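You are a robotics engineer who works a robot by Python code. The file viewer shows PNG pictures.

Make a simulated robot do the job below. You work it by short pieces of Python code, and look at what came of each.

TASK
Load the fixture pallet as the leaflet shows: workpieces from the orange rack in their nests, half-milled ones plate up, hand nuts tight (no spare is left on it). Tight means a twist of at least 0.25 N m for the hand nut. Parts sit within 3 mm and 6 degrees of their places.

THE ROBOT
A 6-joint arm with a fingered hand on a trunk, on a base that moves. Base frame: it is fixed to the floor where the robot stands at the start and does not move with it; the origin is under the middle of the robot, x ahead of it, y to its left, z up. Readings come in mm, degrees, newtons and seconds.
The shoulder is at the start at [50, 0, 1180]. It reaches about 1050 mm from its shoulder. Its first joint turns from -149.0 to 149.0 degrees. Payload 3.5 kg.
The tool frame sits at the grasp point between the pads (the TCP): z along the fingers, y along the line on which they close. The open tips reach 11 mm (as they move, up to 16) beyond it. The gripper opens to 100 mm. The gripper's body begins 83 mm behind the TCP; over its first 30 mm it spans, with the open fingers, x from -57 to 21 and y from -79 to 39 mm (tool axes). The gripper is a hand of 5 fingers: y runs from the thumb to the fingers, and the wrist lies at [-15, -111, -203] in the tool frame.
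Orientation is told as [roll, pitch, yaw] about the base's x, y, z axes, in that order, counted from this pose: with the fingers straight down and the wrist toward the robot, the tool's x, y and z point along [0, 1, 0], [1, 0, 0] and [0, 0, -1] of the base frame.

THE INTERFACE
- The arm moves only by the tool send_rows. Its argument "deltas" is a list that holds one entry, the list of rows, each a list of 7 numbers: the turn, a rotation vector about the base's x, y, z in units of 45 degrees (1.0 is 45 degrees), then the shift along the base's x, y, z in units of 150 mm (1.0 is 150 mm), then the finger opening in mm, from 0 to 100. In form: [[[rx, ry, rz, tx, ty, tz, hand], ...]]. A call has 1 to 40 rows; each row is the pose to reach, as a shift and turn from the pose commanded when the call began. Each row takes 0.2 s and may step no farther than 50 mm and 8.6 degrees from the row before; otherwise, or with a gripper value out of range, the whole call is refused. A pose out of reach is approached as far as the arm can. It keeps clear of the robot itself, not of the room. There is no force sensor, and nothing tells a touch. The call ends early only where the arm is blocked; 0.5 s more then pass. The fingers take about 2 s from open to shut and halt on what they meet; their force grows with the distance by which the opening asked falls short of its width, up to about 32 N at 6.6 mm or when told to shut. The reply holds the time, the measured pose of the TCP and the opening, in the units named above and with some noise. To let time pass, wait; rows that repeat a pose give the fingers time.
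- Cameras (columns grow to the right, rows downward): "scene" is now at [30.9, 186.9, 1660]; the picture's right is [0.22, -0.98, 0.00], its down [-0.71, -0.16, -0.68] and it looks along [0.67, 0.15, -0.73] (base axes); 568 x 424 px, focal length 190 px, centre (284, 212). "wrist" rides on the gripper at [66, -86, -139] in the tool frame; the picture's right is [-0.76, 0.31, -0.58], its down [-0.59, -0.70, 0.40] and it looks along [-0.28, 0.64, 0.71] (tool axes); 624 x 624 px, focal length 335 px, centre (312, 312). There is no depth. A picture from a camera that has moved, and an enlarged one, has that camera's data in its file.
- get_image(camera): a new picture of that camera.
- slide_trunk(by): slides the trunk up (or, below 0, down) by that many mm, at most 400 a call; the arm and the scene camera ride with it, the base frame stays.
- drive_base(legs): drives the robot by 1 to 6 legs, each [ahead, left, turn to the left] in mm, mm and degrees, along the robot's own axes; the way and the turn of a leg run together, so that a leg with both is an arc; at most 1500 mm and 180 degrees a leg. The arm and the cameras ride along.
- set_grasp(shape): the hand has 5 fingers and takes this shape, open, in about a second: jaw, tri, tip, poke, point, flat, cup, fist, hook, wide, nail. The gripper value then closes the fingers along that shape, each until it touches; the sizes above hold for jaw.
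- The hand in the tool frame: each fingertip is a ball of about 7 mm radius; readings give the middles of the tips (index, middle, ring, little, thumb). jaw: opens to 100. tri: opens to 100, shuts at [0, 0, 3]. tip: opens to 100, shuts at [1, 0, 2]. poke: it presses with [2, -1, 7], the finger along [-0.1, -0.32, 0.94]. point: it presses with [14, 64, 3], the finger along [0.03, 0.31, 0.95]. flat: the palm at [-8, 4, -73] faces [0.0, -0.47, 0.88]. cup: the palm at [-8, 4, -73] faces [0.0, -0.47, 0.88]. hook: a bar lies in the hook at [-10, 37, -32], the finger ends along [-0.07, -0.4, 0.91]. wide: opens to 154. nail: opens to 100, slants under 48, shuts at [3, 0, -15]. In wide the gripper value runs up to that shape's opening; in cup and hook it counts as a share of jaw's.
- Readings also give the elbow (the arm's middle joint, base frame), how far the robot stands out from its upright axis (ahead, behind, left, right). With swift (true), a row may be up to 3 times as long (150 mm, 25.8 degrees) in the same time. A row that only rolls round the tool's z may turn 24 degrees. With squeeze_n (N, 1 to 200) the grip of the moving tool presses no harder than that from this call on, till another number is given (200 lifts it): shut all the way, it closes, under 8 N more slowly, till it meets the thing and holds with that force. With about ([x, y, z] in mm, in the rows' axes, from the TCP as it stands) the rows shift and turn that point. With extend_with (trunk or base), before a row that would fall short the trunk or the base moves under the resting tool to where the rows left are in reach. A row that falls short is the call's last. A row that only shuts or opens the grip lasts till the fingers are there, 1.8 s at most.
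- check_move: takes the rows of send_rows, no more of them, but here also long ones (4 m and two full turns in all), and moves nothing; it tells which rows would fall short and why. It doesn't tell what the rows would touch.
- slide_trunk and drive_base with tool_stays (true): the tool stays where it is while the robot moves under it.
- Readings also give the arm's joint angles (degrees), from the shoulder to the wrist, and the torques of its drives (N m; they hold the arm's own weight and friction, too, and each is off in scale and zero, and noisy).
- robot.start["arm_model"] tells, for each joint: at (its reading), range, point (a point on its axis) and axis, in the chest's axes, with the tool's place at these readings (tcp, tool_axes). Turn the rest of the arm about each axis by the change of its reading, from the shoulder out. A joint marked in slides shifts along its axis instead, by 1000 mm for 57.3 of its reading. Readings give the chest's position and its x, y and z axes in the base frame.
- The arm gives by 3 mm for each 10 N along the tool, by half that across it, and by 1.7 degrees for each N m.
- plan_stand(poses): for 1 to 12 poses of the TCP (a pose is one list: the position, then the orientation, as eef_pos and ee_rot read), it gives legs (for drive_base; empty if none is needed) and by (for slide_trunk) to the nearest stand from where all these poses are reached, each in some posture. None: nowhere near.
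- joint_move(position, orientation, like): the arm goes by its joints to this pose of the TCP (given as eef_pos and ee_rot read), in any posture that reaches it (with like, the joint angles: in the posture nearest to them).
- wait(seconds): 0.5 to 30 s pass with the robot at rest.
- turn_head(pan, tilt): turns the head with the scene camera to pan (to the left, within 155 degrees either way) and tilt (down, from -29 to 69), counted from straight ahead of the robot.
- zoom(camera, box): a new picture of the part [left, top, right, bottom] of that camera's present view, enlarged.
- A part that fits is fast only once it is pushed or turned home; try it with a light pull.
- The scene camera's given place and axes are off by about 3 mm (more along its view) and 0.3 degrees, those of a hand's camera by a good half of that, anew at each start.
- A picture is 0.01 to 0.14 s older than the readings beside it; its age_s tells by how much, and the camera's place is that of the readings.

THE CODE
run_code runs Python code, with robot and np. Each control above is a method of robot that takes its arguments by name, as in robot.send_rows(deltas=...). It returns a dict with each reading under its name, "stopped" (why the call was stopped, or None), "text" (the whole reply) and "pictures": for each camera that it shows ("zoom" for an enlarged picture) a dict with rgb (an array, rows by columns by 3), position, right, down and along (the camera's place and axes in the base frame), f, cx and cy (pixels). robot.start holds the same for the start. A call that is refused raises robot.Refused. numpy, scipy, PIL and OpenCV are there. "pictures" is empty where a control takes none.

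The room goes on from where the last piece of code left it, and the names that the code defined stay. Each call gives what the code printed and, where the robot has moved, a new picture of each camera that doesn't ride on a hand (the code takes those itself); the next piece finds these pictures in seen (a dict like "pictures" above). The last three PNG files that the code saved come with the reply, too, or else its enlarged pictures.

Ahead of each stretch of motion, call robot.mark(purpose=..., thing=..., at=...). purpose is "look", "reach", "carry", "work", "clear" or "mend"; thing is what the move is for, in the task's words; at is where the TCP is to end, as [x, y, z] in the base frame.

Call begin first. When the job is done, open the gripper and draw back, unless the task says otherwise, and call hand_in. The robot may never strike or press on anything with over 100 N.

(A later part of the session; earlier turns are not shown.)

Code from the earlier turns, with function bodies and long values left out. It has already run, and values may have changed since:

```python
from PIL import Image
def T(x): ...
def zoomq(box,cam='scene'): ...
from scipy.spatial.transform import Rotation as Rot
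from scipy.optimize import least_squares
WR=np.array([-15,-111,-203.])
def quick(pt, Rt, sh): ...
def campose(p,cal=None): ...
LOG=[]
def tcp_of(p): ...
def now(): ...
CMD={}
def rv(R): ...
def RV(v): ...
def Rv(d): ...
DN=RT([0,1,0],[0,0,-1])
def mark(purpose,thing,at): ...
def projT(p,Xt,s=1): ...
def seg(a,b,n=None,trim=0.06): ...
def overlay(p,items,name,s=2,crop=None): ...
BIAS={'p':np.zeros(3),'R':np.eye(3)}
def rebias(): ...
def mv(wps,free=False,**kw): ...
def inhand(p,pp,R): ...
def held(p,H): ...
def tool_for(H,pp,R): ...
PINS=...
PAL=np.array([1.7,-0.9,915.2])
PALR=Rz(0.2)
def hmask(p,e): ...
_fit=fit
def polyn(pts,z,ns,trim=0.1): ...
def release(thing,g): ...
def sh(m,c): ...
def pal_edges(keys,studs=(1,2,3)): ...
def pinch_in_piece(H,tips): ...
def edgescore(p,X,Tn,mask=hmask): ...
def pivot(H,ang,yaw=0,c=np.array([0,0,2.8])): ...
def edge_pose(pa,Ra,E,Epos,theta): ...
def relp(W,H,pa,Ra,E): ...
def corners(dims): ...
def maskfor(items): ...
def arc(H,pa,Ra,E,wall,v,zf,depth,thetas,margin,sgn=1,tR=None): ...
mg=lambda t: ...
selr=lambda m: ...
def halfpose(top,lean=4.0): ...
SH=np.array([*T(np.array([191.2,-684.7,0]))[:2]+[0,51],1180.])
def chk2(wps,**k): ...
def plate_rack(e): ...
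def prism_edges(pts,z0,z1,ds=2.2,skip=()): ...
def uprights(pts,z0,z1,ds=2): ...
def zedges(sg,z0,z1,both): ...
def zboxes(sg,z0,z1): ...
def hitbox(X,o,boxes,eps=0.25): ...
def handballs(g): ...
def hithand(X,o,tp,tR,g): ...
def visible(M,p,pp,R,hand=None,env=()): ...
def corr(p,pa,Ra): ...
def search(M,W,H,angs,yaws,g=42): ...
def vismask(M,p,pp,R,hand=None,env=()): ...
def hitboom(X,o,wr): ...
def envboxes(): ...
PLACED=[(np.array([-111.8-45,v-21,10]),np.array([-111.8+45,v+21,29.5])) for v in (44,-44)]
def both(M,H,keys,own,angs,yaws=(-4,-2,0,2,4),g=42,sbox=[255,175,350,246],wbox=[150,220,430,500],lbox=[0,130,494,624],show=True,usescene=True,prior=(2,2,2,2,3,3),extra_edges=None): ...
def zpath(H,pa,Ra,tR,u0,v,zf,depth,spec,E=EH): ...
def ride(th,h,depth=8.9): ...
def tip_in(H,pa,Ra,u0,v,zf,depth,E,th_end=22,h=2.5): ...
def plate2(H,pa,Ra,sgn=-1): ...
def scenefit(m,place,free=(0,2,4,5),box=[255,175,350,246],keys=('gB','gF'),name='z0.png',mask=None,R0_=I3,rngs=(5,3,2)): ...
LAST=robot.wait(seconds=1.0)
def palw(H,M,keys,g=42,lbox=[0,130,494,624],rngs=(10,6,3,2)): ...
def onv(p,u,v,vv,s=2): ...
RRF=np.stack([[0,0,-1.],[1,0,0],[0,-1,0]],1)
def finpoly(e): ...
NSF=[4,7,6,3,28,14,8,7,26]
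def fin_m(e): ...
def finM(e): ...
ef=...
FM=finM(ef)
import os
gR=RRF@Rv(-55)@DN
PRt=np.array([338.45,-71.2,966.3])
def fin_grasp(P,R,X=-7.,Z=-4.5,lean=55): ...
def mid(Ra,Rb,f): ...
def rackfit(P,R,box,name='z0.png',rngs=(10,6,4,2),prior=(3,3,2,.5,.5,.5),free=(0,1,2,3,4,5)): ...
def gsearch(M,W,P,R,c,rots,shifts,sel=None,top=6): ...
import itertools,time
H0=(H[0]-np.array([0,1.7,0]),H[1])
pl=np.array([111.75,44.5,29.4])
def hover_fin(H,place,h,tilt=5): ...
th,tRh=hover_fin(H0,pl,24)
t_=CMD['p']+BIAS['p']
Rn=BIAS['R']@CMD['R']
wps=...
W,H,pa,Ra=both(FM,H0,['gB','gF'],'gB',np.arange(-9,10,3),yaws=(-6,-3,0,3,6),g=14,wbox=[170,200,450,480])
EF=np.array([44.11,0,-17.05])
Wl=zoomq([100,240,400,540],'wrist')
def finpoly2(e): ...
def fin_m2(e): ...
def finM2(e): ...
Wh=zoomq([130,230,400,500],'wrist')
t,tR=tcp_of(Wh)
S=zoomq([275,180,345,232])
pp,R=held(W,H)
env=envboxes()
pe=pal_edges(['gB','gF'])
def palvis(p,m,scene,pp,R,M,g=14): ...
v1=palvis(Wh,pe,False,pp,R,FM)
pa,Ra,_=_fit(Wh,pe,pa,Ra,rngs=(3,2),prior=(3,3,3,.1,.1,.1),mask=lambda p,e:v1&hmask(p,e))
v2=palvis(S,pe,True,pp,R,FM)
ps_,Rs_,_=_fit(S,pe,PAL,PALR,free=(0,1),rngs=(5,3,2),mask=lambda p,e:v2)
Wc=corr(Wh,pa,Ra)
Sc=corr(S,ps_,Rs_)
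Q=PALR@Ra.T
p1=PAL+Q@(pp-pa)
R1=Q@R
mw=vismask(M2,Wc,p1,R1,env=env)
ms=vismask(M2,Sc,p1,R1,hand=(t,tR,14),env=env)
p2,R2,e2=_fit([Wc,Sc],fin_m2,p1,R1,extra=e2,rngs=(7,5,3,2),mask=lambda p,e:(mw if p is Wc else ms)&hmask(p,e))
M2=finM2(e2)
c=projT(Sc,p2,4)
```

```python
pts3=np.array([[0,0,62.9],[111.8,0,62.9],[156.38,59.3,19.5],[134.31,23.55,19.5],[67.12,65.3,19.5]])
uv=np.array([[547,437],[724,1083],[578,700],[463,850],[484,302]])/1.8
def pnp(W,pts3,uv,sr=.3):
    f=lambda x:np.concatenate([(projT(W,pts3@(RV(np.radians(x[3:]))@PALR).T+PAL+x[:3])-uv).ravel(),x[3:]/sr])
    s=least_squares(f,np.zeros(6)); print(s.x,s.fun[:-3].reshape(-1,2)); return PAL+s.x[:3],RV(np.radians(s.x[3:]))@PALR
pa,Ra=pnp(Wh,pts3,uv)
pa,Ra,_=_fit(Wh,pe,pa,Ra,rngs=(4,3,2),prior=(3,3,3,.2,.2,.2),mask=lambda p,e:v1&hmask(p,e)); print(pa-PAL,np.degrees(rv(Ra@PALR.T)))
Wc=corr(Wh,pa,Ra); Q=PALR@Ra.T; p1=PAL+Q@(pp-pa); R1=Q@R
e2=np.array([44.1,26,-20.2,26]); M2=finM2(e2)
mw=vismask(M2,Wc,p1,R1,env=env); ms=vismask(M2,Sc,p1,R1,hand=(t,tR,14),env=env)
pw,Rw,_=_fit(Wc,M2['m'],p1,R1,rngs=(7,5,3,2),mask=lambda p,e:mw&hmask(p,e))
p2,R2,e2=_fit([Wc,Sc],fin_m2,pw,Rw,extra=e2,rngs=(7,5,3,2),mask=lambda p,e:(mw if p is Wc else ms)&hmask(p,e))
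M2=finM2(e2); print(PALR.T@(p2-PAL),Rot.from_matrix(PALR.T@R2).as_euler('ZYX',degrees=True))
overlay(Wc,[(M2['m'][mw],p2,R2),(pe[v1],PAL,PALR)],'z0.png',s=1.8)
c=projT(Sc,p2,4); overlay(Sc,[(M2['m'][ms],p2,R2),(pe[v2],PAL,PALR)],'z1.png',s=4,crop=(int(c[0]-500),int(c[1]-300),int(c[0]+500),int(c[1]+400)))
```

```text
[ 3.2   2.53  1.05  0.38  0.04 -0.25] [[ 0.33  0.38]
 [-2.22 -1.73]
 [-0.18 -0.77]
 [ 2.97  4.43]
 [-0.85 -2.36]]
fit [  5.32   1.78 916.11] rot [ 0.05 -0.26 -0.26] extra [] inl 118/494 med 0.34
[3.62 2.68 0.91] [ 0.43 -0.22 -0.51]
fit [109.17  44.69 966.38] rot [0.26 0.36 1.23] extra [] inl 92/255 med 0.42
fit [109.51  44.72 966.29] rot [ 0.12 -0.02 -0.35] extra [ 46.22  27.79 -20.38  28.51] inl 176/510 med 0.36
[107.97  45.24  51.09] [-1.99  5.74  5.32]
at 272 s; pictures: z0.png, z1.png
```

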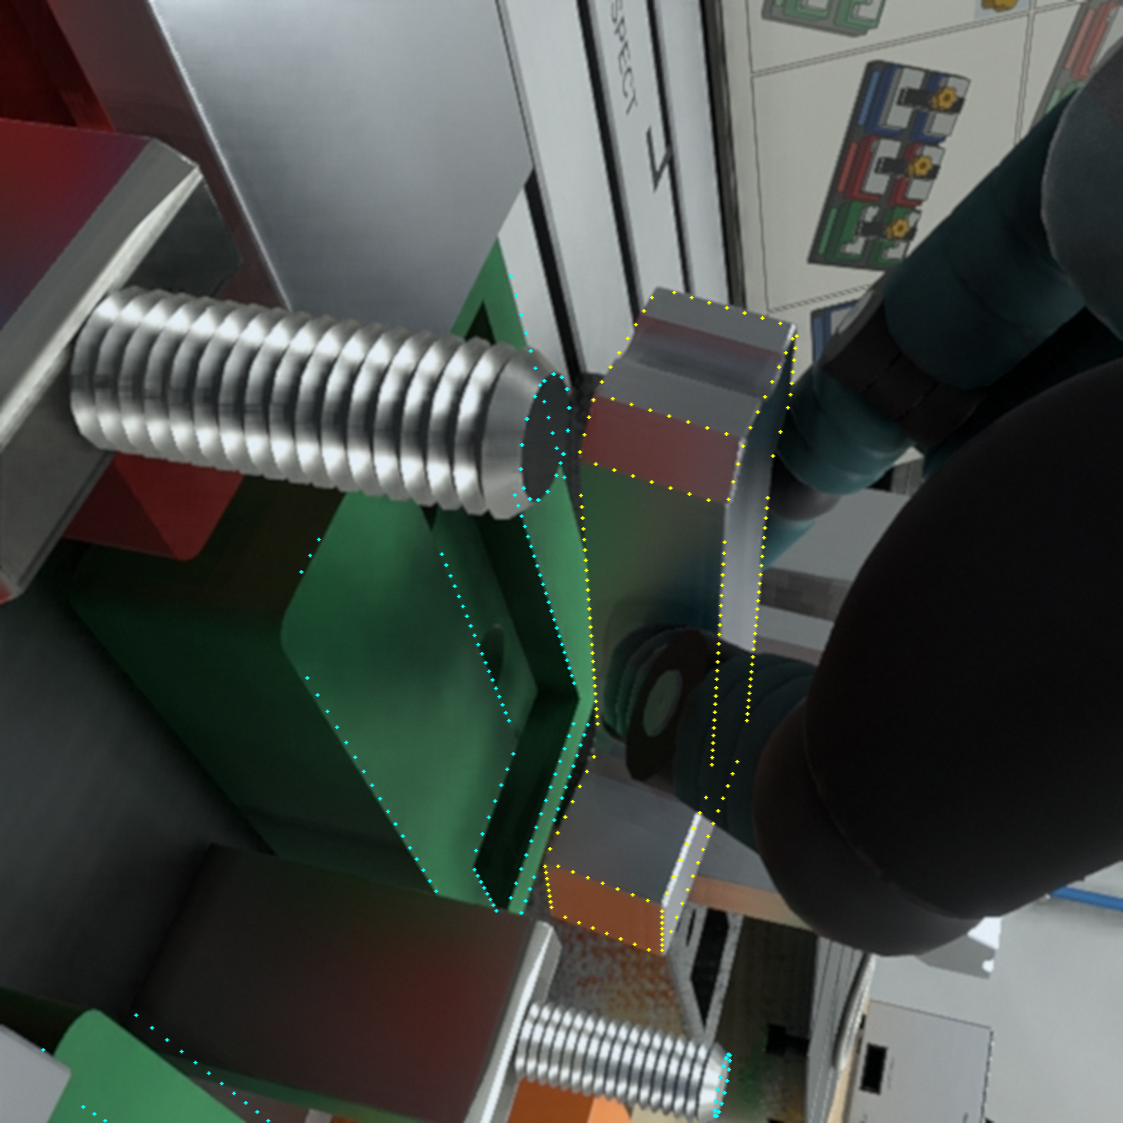

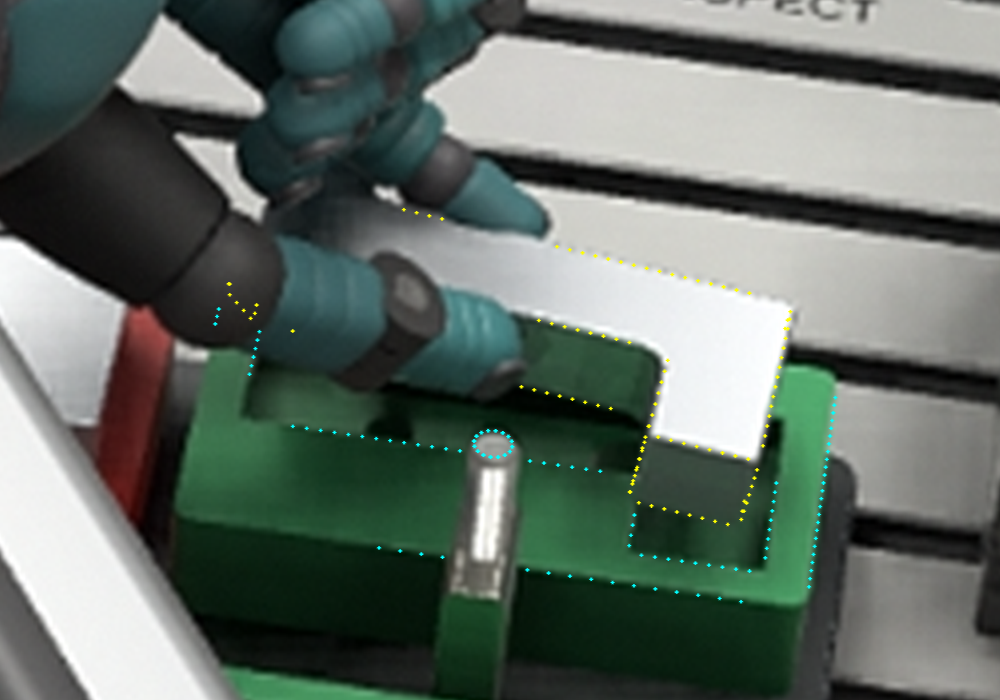

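```python
ef0=ef.copy()
def fin_m3(e):
    global ef
    ef=ef0.copy(); ef[-1]=e[3]; ef[0]=e[4]; ef[2]=e[5]
    return fin_m2([44.0,e[0],e[1],e[2]])
p3,R3,e3=_fit([Wc,Sc],fin_m3,p2+R2[:,0]*2.2,R2,extra=[25.6,-20.3,26.2,17.3,-2.3,20.35],rngs=(5,3,2,2),mask=lambda p,e:(mw if p is Wc else ms)&hmask(p,e))
print(PALR.T@(p3-PAL),Rot.from_matrix(PALR.T@R3).as_euler('ZYX',degrees=True))
fin_m3(e3); M3=finM2([44.0,*e3[:3]]); print(ef)
overlay(Wc,[(M3['m'][mw],p3,R3),(pe[v1],PAL,PALR)],'z0.png',s=1.8,crop=(400,230,900,1000))
```

```text
fit [111.71  45.12 965.9 ] rot [ 0.46 -0.33 -1.49] extra [ 26.05 -19.85  26.22  17.28  -2.14  19.56] inl 170/510 med 0.25
[110.17  45.64  50.7 ] [-3.44  5.42  5.8 ]
[ -2.14  14.25  19.56 -30.71 -26.21 -38.62   2.65 -20.    23.5   44.11  17.28]
at 272 s; pictures: z0.png
```

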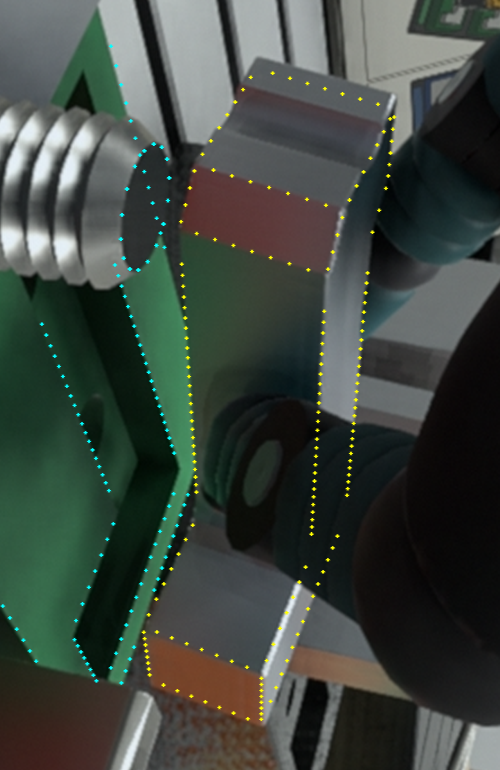

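```python
def fin_m4(e):
    global ef
    ef=ef0.copy(); ef[-1]=e[3]; ef[0]=e[4]; ef[2]=e[5]; ef[6]=e[6]; ef[5]=e[7]
    return fin_m2([44.0,e[0],e[1],e[2]])
for init in [(p2+R2[:,0]*2.2,R2,21.3),(p3,R3,21.5)]:
    p4,R4,e4=_fit([Wc,Sc],fin_m4,init[0],init[1],extra=[25.9,-20.1,26.2,17.3,-2.3,init[2],2.65,-38.6],rngs=(3,2,2,2),mask=lambda p,e:(mw if p is Wc else ms)&hmask(p,e))
    print(PALR.T@(p4-PAL),Rot.from_matrix(PALR.T@R4).as_euler('ZYX',degrees=True))
fin_m4(e4); M4=finM2([44.0,*e4[:3]]); print(ef)
overlay(Wc,[(M4['m'][mw],p4,R4),(pe[v1],PAL,PALR)],'z0.png',s=2.6,crop=(650,360,1250,1440))
```

```text
fit [111.68  44.87 965.85] rot [ 0.77 -0.48 -1.8 ] extra [ 26.13 -19.41  26.27  17.41  -1.65  19.69   2.77 -37.81] inl 175/510 med 0.21
[110.14  45.39  50.65] [-3.71  5.29  6.12]
fit [111.69  45.03 965.91] rot [-0.3  -0.29 -0.55] extra [ 26.21 -19.67  26.22  17.33  -1.88  21.68   2.51 -37.79] inl 173/510 med 0.20
[110.15  45.55  50.71] [-4.01  5.12  5.51]
[ -1.88  14.25  21.68 -30.71 -26.21 -37.79   2.51 -20.    23.5   44.11  17.33]
at 272 s; pictures: z0.png
```

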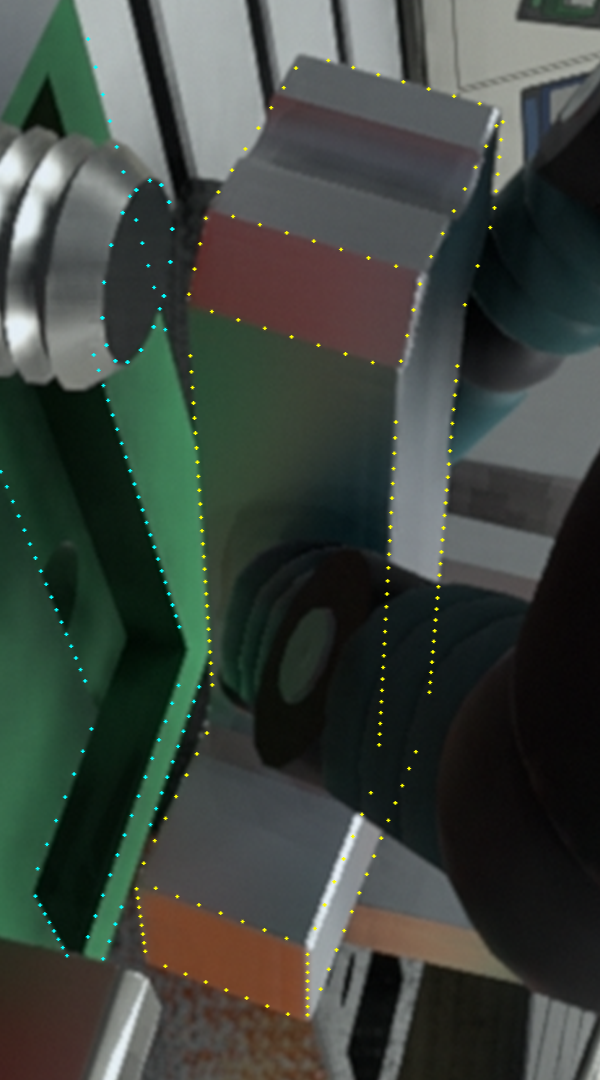

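```python
def fin_m5(e):
    global ef
    ef=ef0.copy(); ef[0]=-2.4; ef[1]=14.2; ef[2]=20.25; ef[9]=44.05; ef[-1]=e[2]; ef[6]=e[3]; ef[5]=e[4]
    return fin_m2([44.05,e[0],-20.35,e[1]])
for dy in (0,1,2):
    Q_=RV([0,0,np.radians(dy)])
    p5,R5,e5=_fit([Wc,Sc],fin_m5,p4+[0,0,0],Q_@R4,extra=[26,26.2,17.3,2.65,-38.3],rngs=(4,3,2,2),mask=lambda p,e:(mw if p is Wc else ms)&hmask(p,e))
    print(PALR.T@(p5-PAL),Rot.from_matrix(PALR.T@R5).as_euler('ZYX',degrees=True))
fin_m5(e5); M5=finM2([44.05,e5[0],-20.35,e5[1]]); print(ef)
overlay(Wc,[(M5['m'][mw],p5,R5),(pe[v1],PAL,PALR)],'z0.png',s=2.6,crop=(650,360,1250,1440))
c=projT(Sc,p5,4); overlay(Sc,[(M5['m'][ms],p5,R5),(pe[v2],PAL,PALR)],'z1.png',s=4,crop=(int(c[0]-500),int(c[1]-300),int(c[0]+500),int(c[1]+400)))
```

```text
fit [111.6   45.71 965.86] rot [-0.06  0.2   0.15] extra [ 26.32  26.34  17.29   1.87 -37.58] inl 171/510 med 0.31
[110.06  46.22  50.66] [-3.88  5.31  5.44]
fit [111.54  45.77 965.85] rot [-0.05  0.2  -0.92] extra [ 26.4   26.43  17.29   1.71 -37.4 ] inl 173/510 med 0.30
[110.01  46.28  50.65] [-3.94  5.32  5.45]
fit [111.67  45.5  965.89] rot [-0.07  0.3  -1.45] extra [ 26.12  26.25  17.23   1.12 -38.26] inl 169/510 med 0.26
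[110.13  46.02  50.69] [-3.47  5.42  5.43]
[ -2.4   14.2   20.25 -30.71 -26.21 -38.26   1.12 -20.    23.5   44.05  17.23]
at 272 s; pictures: z0.png, z1.png
```

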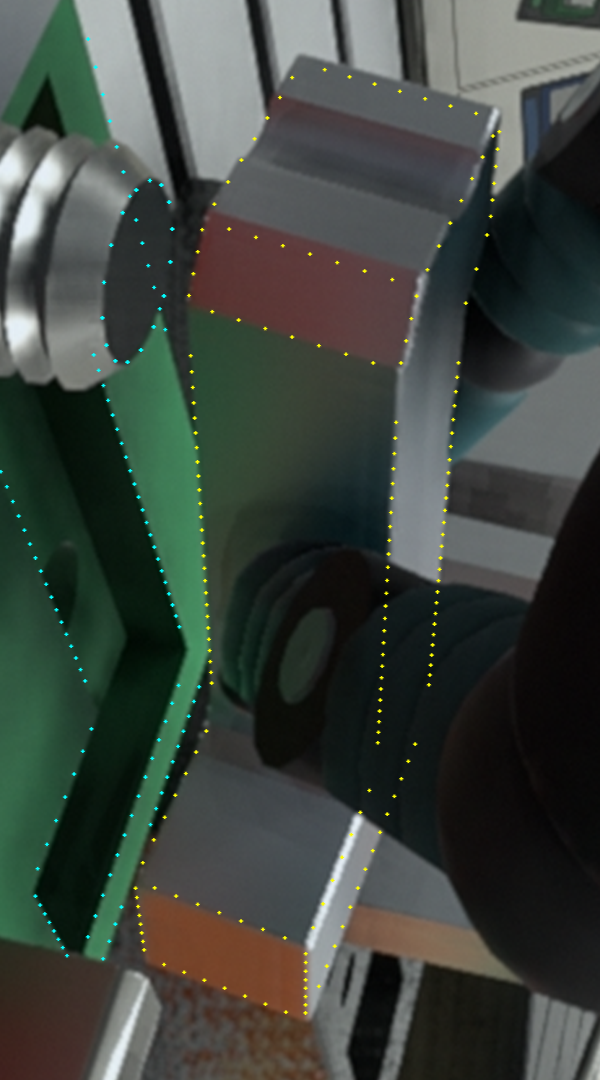

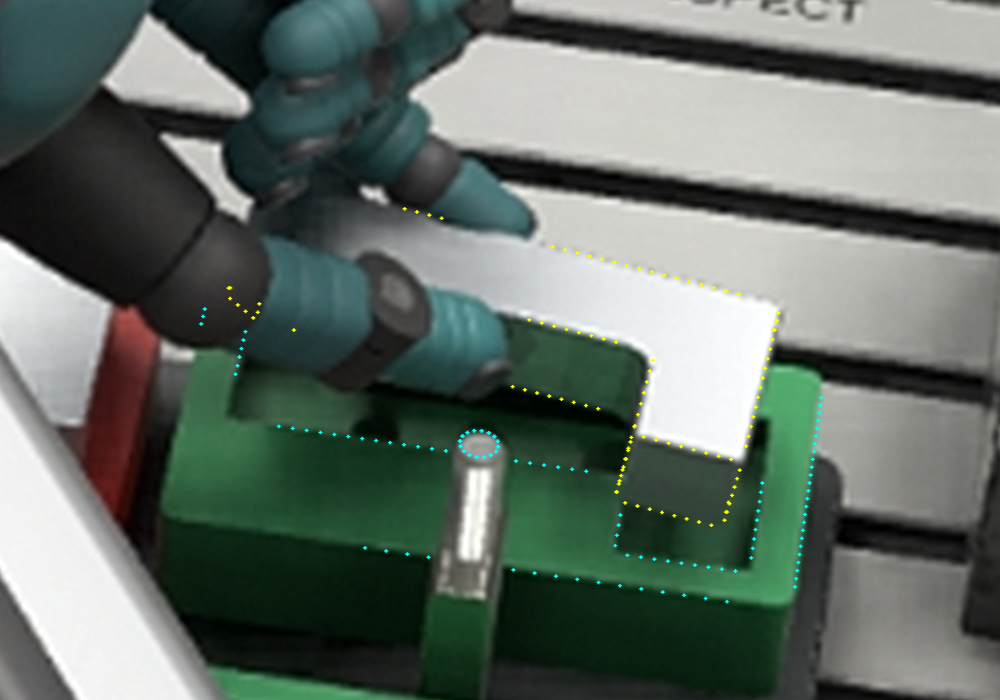

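```python
ef=ef0.copy(); ef[0]=-2.35; ef[1]=14.2; ef[2]=20.4; ef[9]=44.3; ef[-1]=17.25; ef[6]=2.5; ef[5]=-38.6
FM2=finM2([44.05,26.0,-20.3,26.2])
R6=RV([0,0,np.radians(0.4)])@R5; p6=p5+[0,-0.3,0]
H=inhand(Wh,pa+Q.T@(p6-PAL),Q.T@R6); print('pinch',*pinch_in_piece(H,LAST['fingertips']),'lean',np.degrees(rv(H[1].T@DN)))
EF=np.array([44.05,0,-17.25]); relp(Wh,H,pa,Ra,EF)
rebias(); dR=np.degrees(rv(tcp_of(Wh)[1]@now()[1].T)); print(tcp_of(Wh)[0]-now()[0],dR)
t1,tR1=tool_for(H,*edge_pose(pa,Ra,EF,[111.75+44.64-1.6,44.5,19.5+2.5],-7))
print(t1,np.degrees(rv(tR1@DN.T)))
mv([(t1+[0,0,2],tR1,None,6),(t1,tR1,None,2)],astep=2,ease=False)
def both2(M,H,pa,Ra,keys=('gB','gF'),wbox=[130,230,400,500],sbox=[275,180,345,232],g=14,angs=(-3,0,3),yaws=(-2,0,2),extra=None,prior=(1,1,1,1,2,1),s=1.3):
    Wh=zoomq(wbox,'wrist'); t,tR=tcp_of(Wh); S=zoomq(sbox); env=envboxes(); pe=pal_edges(list(keys))
    if extra is not None: pe=np.vstack([pe,extra])
    sc,a_,y_,gs=search(M,Wh,H,angs,yaws)
    v1=palvis(Wh,pe,False,*gs,M,g)
    best=max([(edgescore(Wh,pe[v1][:,:3]@Ra.T+pa+d,pe[v1][:,3:]@Ra.T),tuple(d)) for d in np.array(list(itertools.product(np.arange(-2,2.1,1),np.arange(-2,2.1,.5),np.arange(-2,2.1,.5))))])
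    pa,Ra,_=_fit(Wh,pe,pa+best[1],Ra,rngs=(4,3,2),prior=(1,1,1,.1,.1,.1),mask=lambda p,e:v1&hmask(p,e),verbose=False)
    v2=palvis(S,pe,True,*gs,M,g); ps_,Rs_,_=_fit(S,pe,PAL,PALR,free=(0,1),rngs=(5,3,2),mask=lambda p,e:v2,verbose=False)
    Wc=corr(Wh,pa,Ra); Sc=corr(S,ps_,Rs_); Q=PALR@Ra.T; p1=PAL+Q@(gs[0]-pa); R1=Q@gs[1]
    mw=vismask(M,Wc,p1,R1,env=env); ms=vismask(M,Sc,p1,R1,hand=(PAL+Q@(t-pa),Q@tR,g),env=env)&~hitboom(M['m'][:,:3]@R1.T+p1,T(campose(Sc)[0]),t+tR@WR)
    p2,R2,_=_fit([Wc,Sc],M['m'],p1,R1,rngs=(6,4,3,2),prior=prior,mask=lambda p,e:(mw if p is Wc else ms)&hmask(p,e))
    H=inhand(Wh,pa+Q.T@(p2-PAL),Q.T@R2)
    print('search',a_,y_,'pal',pa-PAL,np.degrees(rv(Ra@PALR.T)),'pinch',*pinch_in_piece(H,LAST['fingertips']),'lean',np.degrees(rv(H[1].T@DN)))
    overlay(Wc,[(M['m'][mw],p2,R2),(pe[v1],PAL,PALR)],'/tmp/_a.png',s=s); a=np.array(Image.open('/tmp/_a.png'))[:810]
    c=projT(Sc,p2,3.5); x0=int(np.clip(c[0]-400,0,568*3.5-800)); y0=int(np.clip(c[1]-330,0,424*3.5-a.shape[0]))
    overlay(Sc,[(M['m'][ms],p2,R2),(pe[v2],PAL,PALR)],'/tmp/_a.png',s=3.5,crop=(x0,y0,x0+800,y0+a.shape[0])); b=np.array(Image.open('/tmp/_a.png')); os.remove('/tmp/_a.png')
    Image.fromarray(np.hstack([a,b])).save('z0.png')
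    return Wh,H,pa,Ra
W,H,pa,Ra=both2(FM2,H,pa,Ra); relp(W,H,pa,Ra,EF)
```

```text
pinch [-9.22 16.62 -3.78] [-7.98 -8.73 -2.61] lean [ -0.78 -54.73   2.68]
edge at [152.39  45.09  29.44] centre [110.13  45.72  50.69] rot(zyx) [-3.07  5.42  5.43]
[0. 0. 0.] [0. 0. 0.]
[108.18  47.84 961.39] [ -0.34 -47.96   2.23]
at [108.87  47.59 962.88] miss [ 0.7  -0.25  1.49] rot miss [-0.13 -0.06 -0.03] gap 10.4 q [-31.3, 84.5, 0.0, 13.8, -57.0, -73.8, 23.5] t 273.6
fit [114.9   45.13 959.78] rot [-0.68  0.22  0.89] extra [] inl 174/510 med 0.34
search 0 0 pal [2.8  0.81 2.87] [ 0.21 -0.41 -0.49] pinch [-7.41 17.06 -4.14] [-6.54 -8.32 -3.31] lean [ -0.44 -54.96   1.58]
edge at [154.84  46.01  21.83] centre [113.36  45.64  44.58] rot(zyx) [ 0.76  7.35 -0.59]
at 274 s; pictures: scene, z0.png
```

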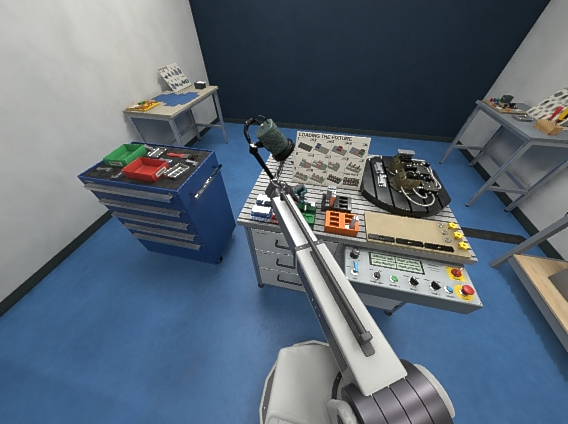

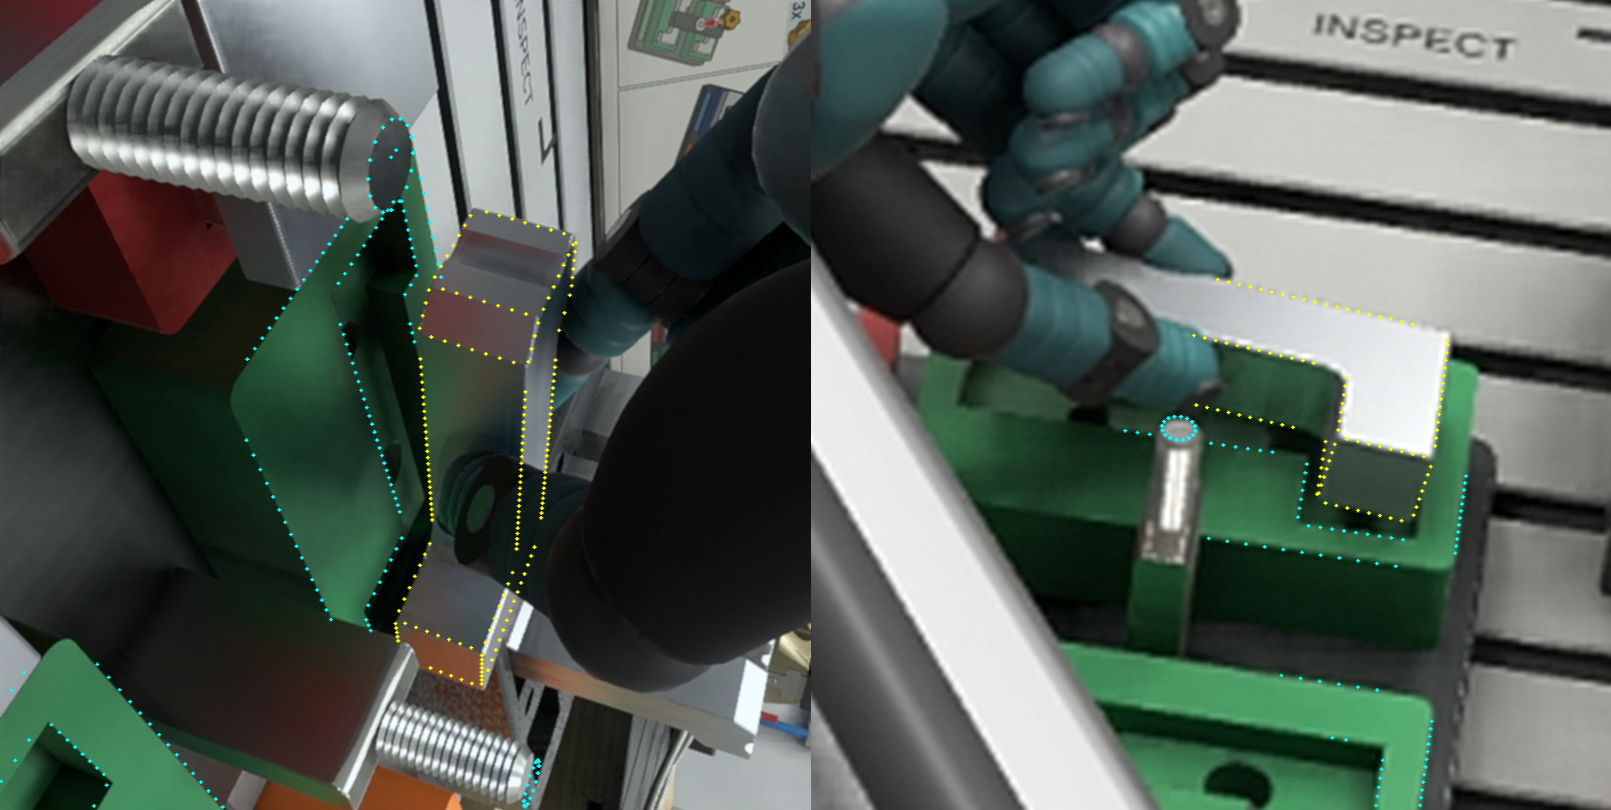

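```python
rebias()
t1,tR1=tool_for(H,*edge_pose(pa,Ra,EF,[111.75+44.64-1.6,44.45,19.5+2.0],-7.3))
mv([(t1,tR1,None,2),(t1-[0,0,0.5],tR1,None,0.5),(t1-[0,0,6.5],tR1,None,3)],astep=2,ease=False)
W,H,pa,Ra=both2(FM2,H,pa,Ra,angs=(-6,-4,-2,0,2,4,6)); relp(W,H,pa,Ra,EF)
```

```text
at [108.48  46.87 955.24] miss [-0.36  0.33 -0.79] rot miss [ 0.01 -0.04  0.11] gap 10.3 q [-31.4, 84.0, 0.0, 13.9, -57.6, -74.1, 24.9] t 274.7
fit [114.94  44.1  954.57] rot [ 0.25 -2.27 -1.92] extra [] inl 138/510 med 0.25
search 0 -2 pal [2.82 1.82 0.67] [ 0.59 -0.48 -0.9 ] pinch [-8.52 17.28 -4.22] [-7.5  -7.7  -3.42] lean [  1.06 -52.72   1.72]
edge at [155.75  43.92  18.3 ] centre [113.4   44.61  39.37] rot(zyx) [-0.26  5.07 -1.65]
at 275 s; pictures: scene, z0.png
```

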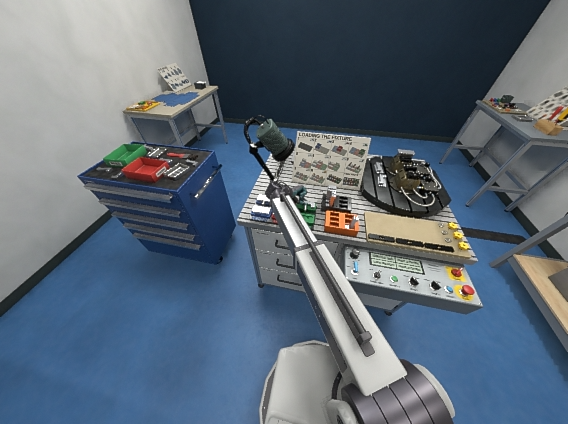

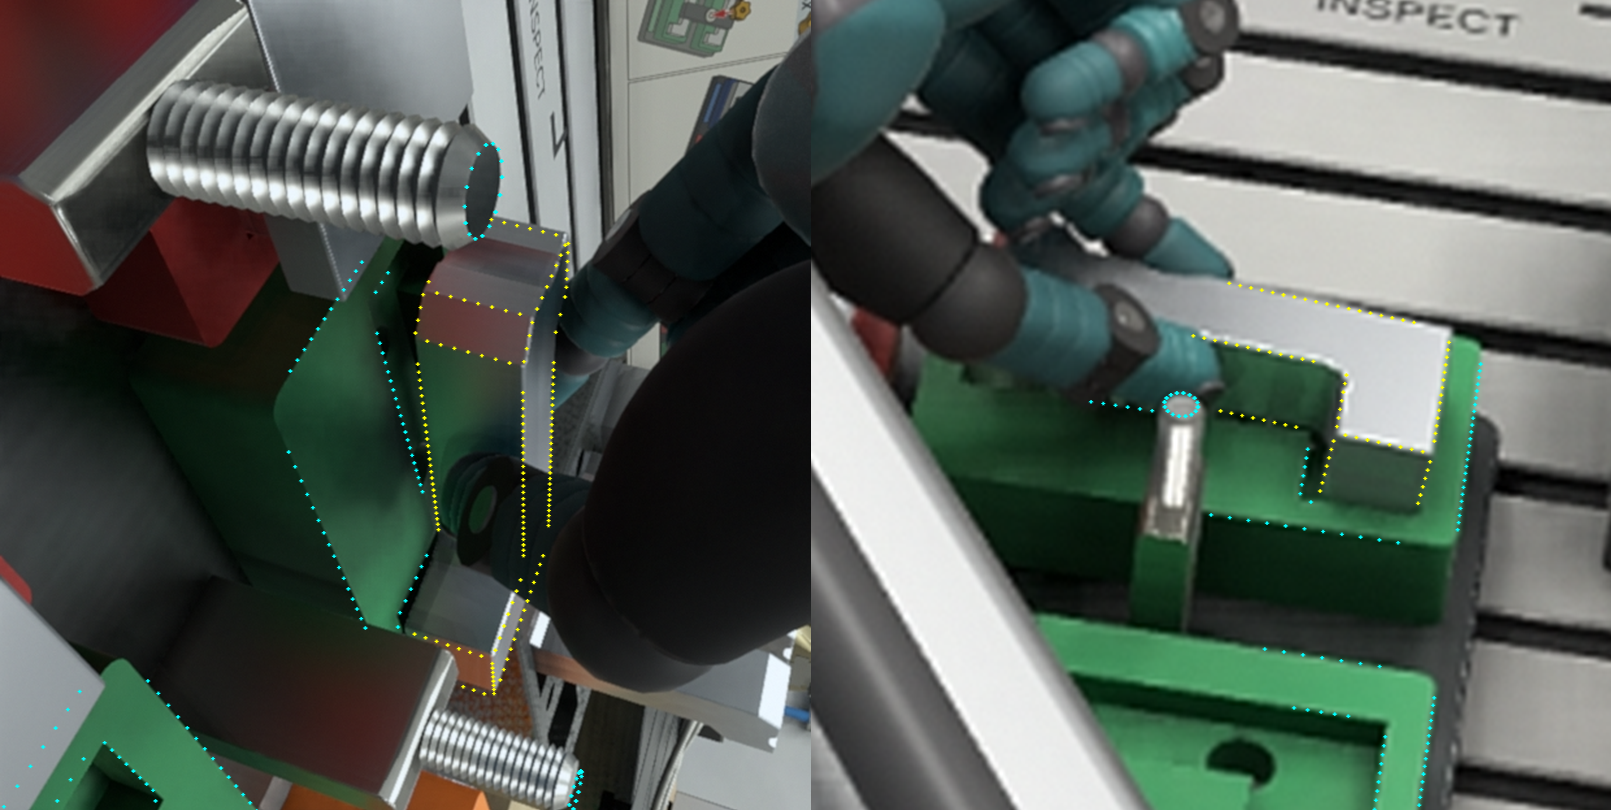

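```python
A_=zoomq([280,400,390,510],'wrist'); a=np.array(Image.fromarray(A_['rgb']).resize((848,848),Image.LANCZOS)); a=(255*(a/255.)**0.6).astype(np.uint8)
S=zoomq([300,198,324,216]); b=np.array(Image.fromarray(S['rgb']).resize((1136,848),Image.LANCZOS))
Image.fromarray(np.hstack([a,b[:,200:1000]])).save('a.png')
```

```text
at 275 s; pictures: a.png
```

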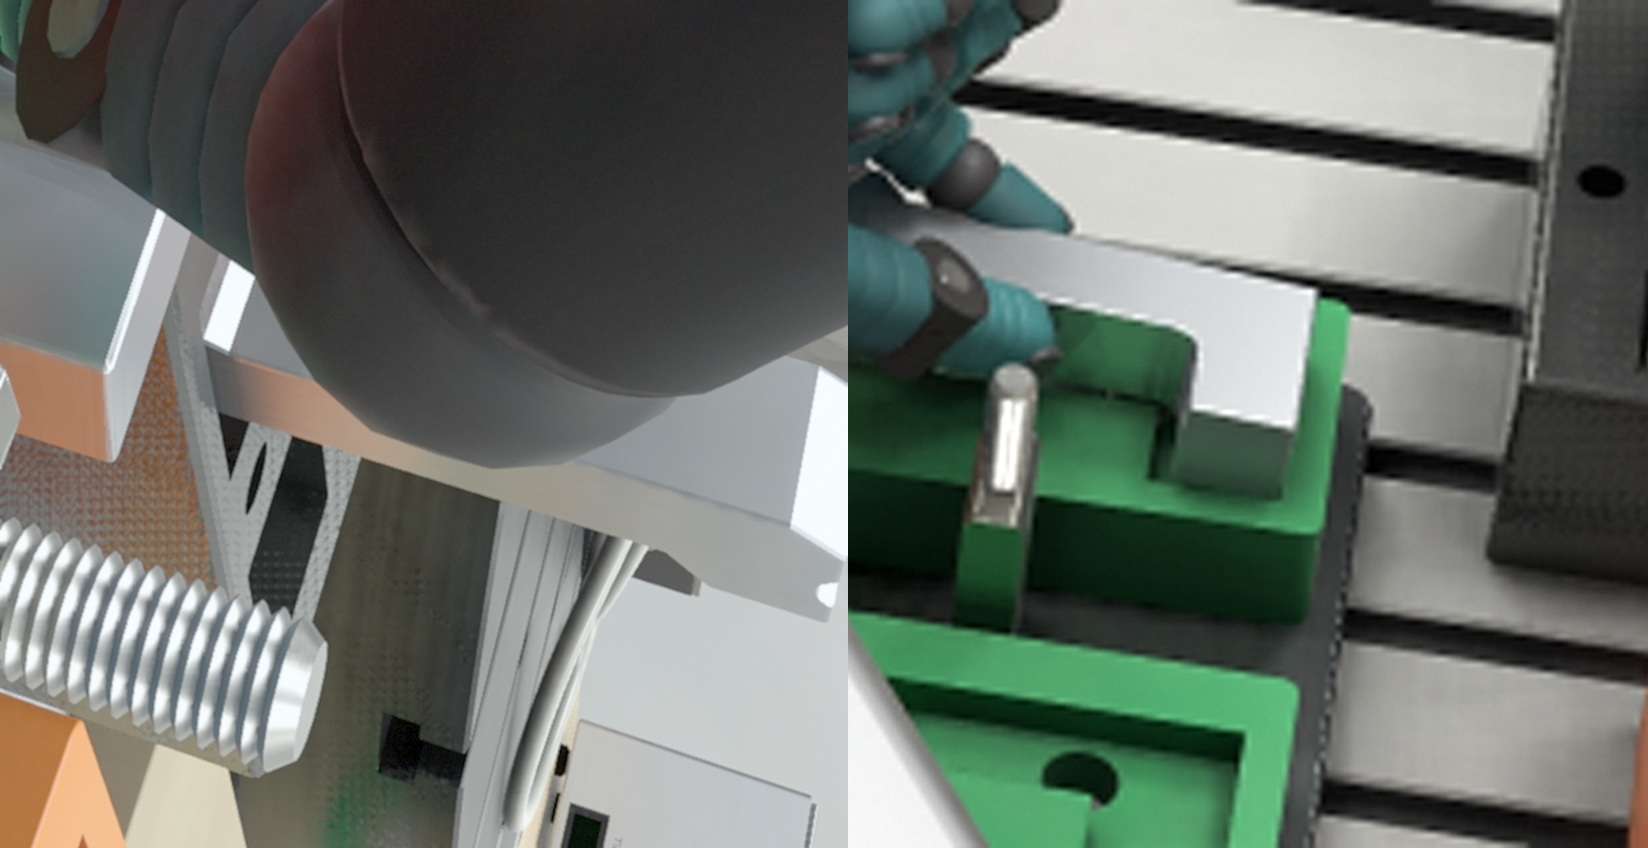

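```python
rebias(); t_,tR_=now()
mv([(t_+[-0.5,0.9,0],None,None,1),(t_+[-0.5,0.9,-0.5],None,None,0.5),(t_+[-0.5,0.9,-4],None,None,2)],ease=False)
W,H,pa,Ra=both2(FM2,H,pa,Ra,angs=(-6,-4,-2,0,2,4,6)); relp(W,H,pa,Ra,EF)
```

```text
at [106.34  49.12 950.  ] miss [-1.64  1.35 -1.24] rot miss [-0.12  0.1  -0.05] gap 10.5 q [-31.4, 83.6, 0.0, 14.0, -57.7, -73.8, 25.3] t 276.0
fit [114.86  45.73 949.51] rot [ 1.22 -0.83 -0.38] extra [] inl 127/510 med 0.33
search 2 -2 pal [1.11 3.4  0.63] [ 0.67 -0.29 -1.12] pinch [-8.89 16.91 -4.19] [-8.28 -8.09 -3.57] lean [  1.04 -53.85   0.69]
edge at [155.29  46.12  12.47] centre [113.32  46.24  34.31] rot(zyx) [ 0.76  6.12 -2.21]
at 276 s; pictures: scene, z0.png
```

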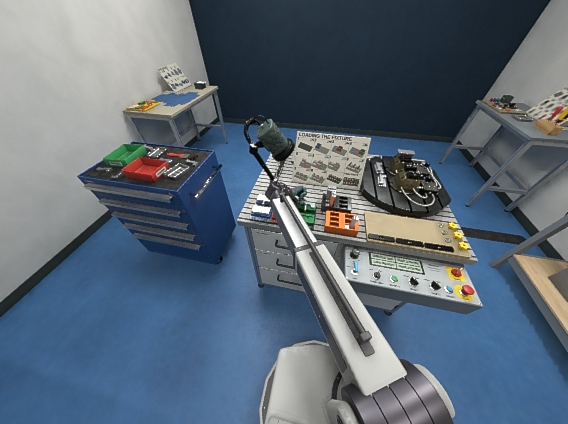

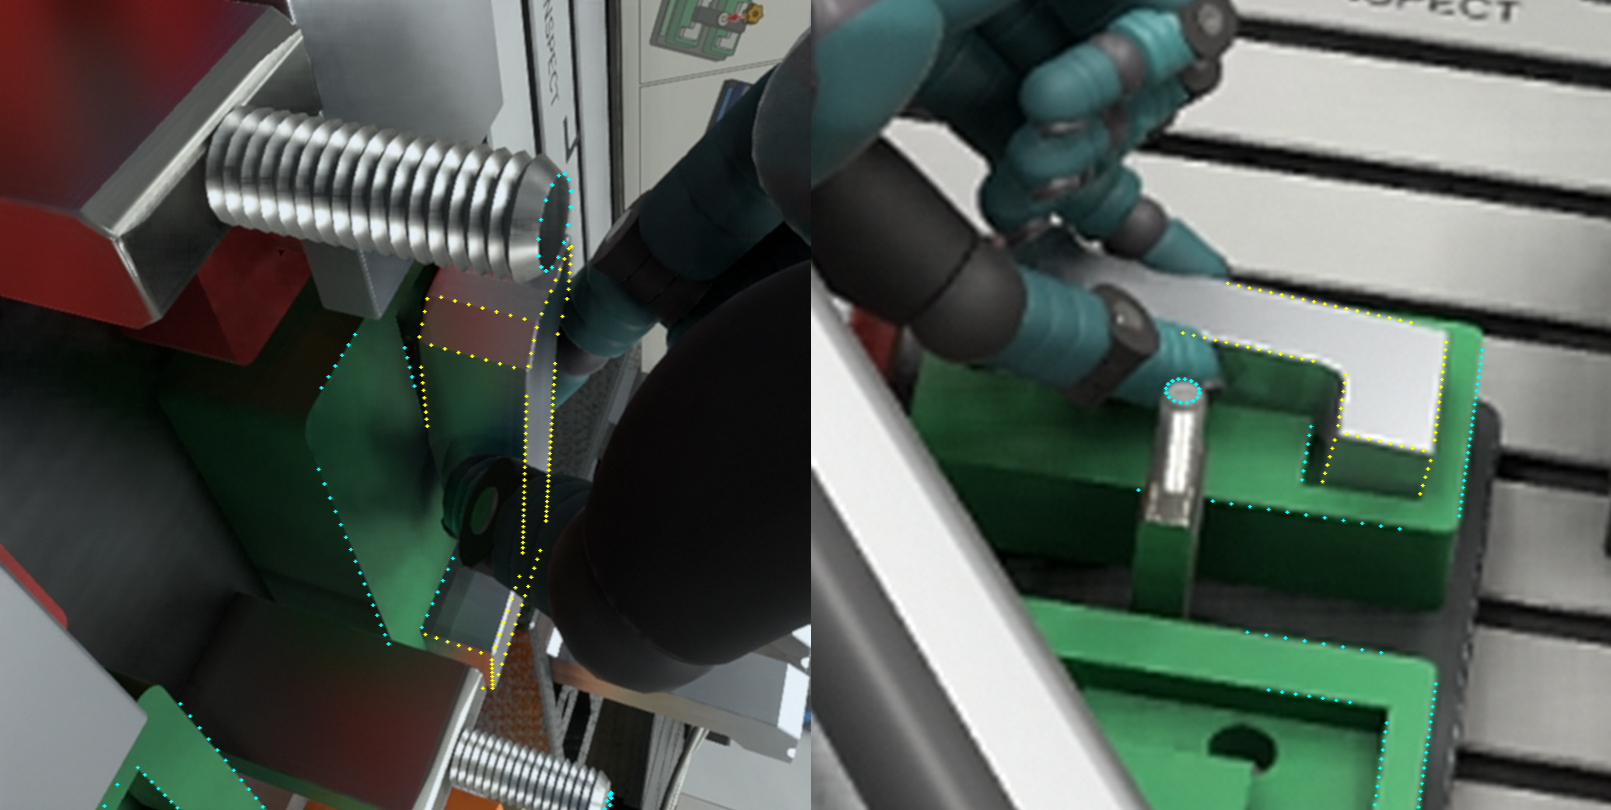

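```python
rebias(); t_,tR_=now()
mv([(t_+[0.1,-0.2,-1.5],None,None,1.5),(t_+[-0.7,-0.3,-5.0],None,None,1.5)],ease=False)
H=pivot(H,0)
W,H,pa,Ra=both2(FM2,H,pa,PALR@RV(np.radians([.2,-.3,-.4])),angs=(-8,-6,-4,-2,0,2,4,6,8)); relp(W,H,pa,Ra,EF)
```

```text
at [106.49  47.29 947.61] miss [ 0.85 -1.53  2.6 ] rot miss [ 0.17 -0.09  0.  ] gap 10.6 q [-31.5, 83.3, 0.0, 14.0, -57.9, -73.8, 25.6] t 276.9
fit [114.25  45.22 947.96] rot [-0.74 -0.89 -0.13] extra [] inl 106/510 med 0.35
search -2 0 pal [2.3  2.13 0.88] [ 0.45 -0.22 -1.17] pinch [-9.62 16.82 -4.33] [-7.88 -7.79 -2.8 ] lean [  1.82 -50.98   0.56]
edge at [155.78  45.5   13.19] centre [112.71  45.73  32.76] rot(zyx) [ 0.71  3.08 -2.54]
at 277 s; pictures: scene, z0.png
```

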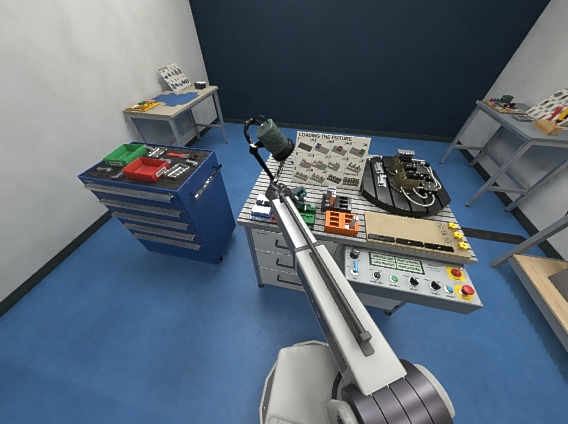

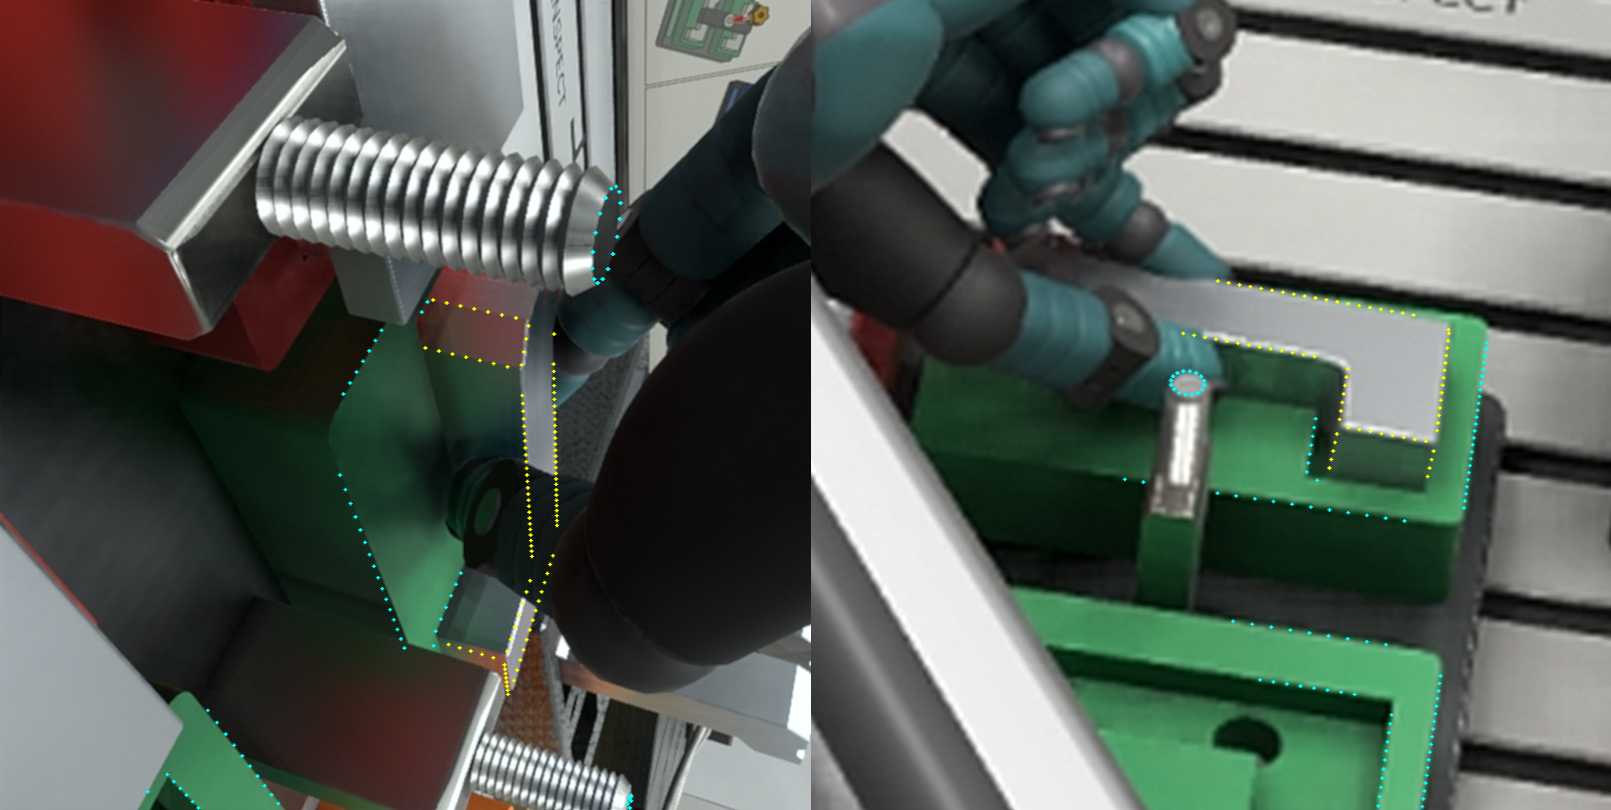

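```python
A_=zoomq([240,300,344,404],'wrist'); a=np.array(Image.fromarray(A_['rgb']).resize((1000,1000),Image.LANCZOS)); a=(255*np.clip(a/200.,0,1)**0.6).astype(np.uint8)
Image.fromarray(a).save('a.png'); print(LAST['joint torques'],LOG[-2][0]['joint torques'],LOG[-3][0]['joint torques'],LAST['fingertips'])
```

```text
[-0.04, 15.74, 1.99, -2.82, -0.06, -0.3, 0.2] [0.01, 19.86, 1.59, -3.96, -1.15, -0.21, 0.11] [0.76, 19.89, 1.74, -3.39, -1.01, -0.28, 0.09] [[0.8, 14.2, 2.5], [-7.9, -14.8, -48.9], [-23.2, -19.7, -55.2], [-32.1, -16.5, -61.6], [-1.6, -10.4, 2.1]]
at 277 s; pictures: a.png
```

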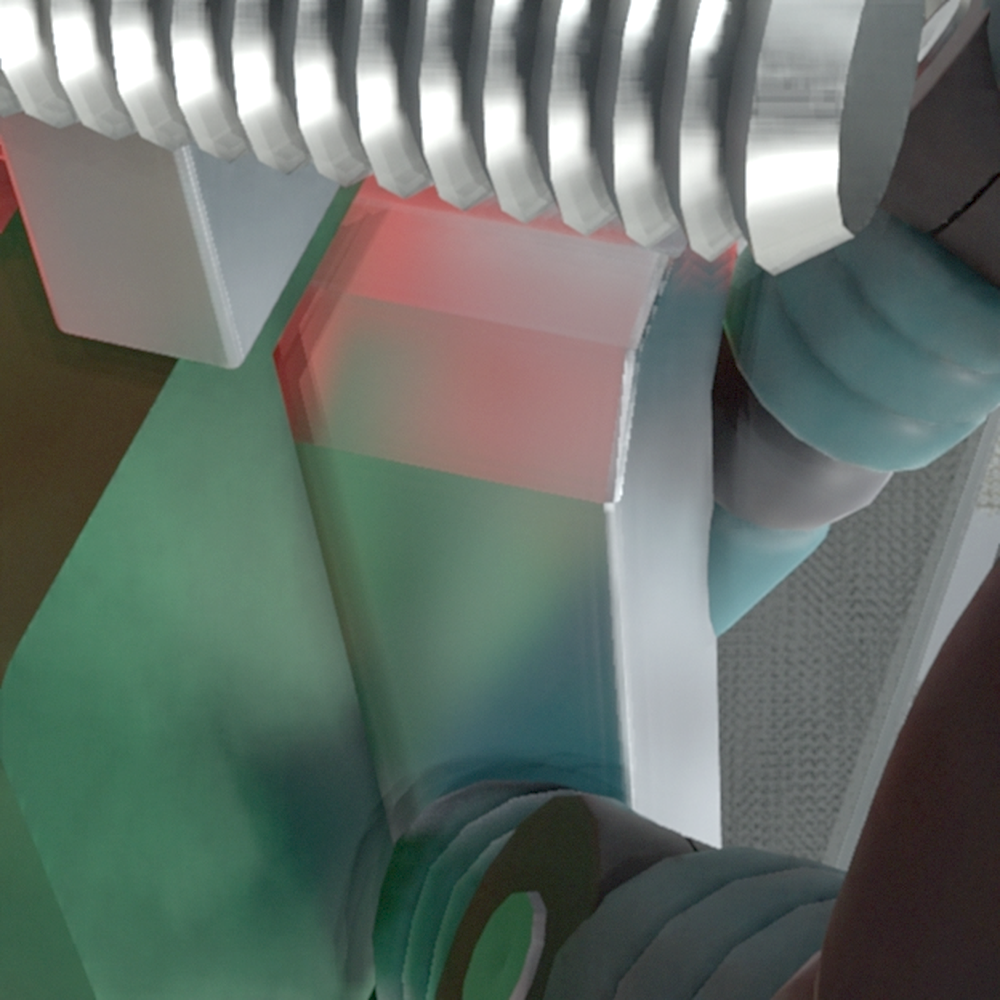

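```python
p_=release('finished workpiece',32)
Rn=BIAS['R']@CMD['R']
mv([(p_+[-2,0.5,22],None,32,15),(p_+[0,0,70],None,34)],ease=False)
PLACED.append((np.array([67,42,10]),np.array([156,58.7,29.2])))
g0,_=fin_grasp(PRt,RRF); pre=g0-gR[:,2]*55
wps=[([165,-25,1045],mid(Rn,gR,.35),36),([260,-90,1052],mid(Rn,gR,.8),38),(pre+[-15,-6,16],gR,38),(pre,gR,38,25)]
print([quick(np.array(w[0],float),w[1],SH) for w in wps]); print(chk2([(np.array(w[0],float)-BIAS['p'],)+w[1:] for w in wps]))
topF=polyn(finpoly2([44.05,26.0,-20.3,26.2]),0,NSF)
S=zoomq([290,190,330,220]); Image.fromarray(S['rgb']).resize((1136,848),Image.LANCZOS).save('z1.png')
```

```text
grip gap 32.2 tips [[-0.1, 26.3, 4.0], [-8.8, -11.5, -32.7], [-22.7, -16.8, -42.5], [-32.8, -15.9, -50.1], [-2.7, -25.1, 3.5]] at [107.32  47.64 946.76] t 278.4
at [ 108.22   47.24 1014.44] miss [ 2.58 -1.58 -0.56] rot miss [-0.    0.02 -0.02] gap 27.6 q [-31.4, 88.7, 0.0, 13.7, -56.4, -76.6, 20.7] t 279.5
[(np.float64(623.0418343325221), np.float64(92.09662742470263), np.float64(81.72005245733777)), (np.float64(507.49151819756884), np.float64(93.67273799109111), np.float64(81.22234036817707)), (np.float64(460.6356562069542), np.float64(91.76756145610814), np.float64(74.97796894369502)), (np.float64(462.419741726441), np.float64(89.77799382347554), np.float64(72.16471373672636))]
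(18, 'would fall short: row 16, 17, 18 (row 16: joint 3 at its end (1 is at the shoulder); short by 23.0 mm and 7.0 degrees; the last pose is in reach with the trunk moved by -150.0 mm; with extend_with the robot looks for a place from which the rows are in reach)')
at 280 s; pictures: scene, z1.png
```

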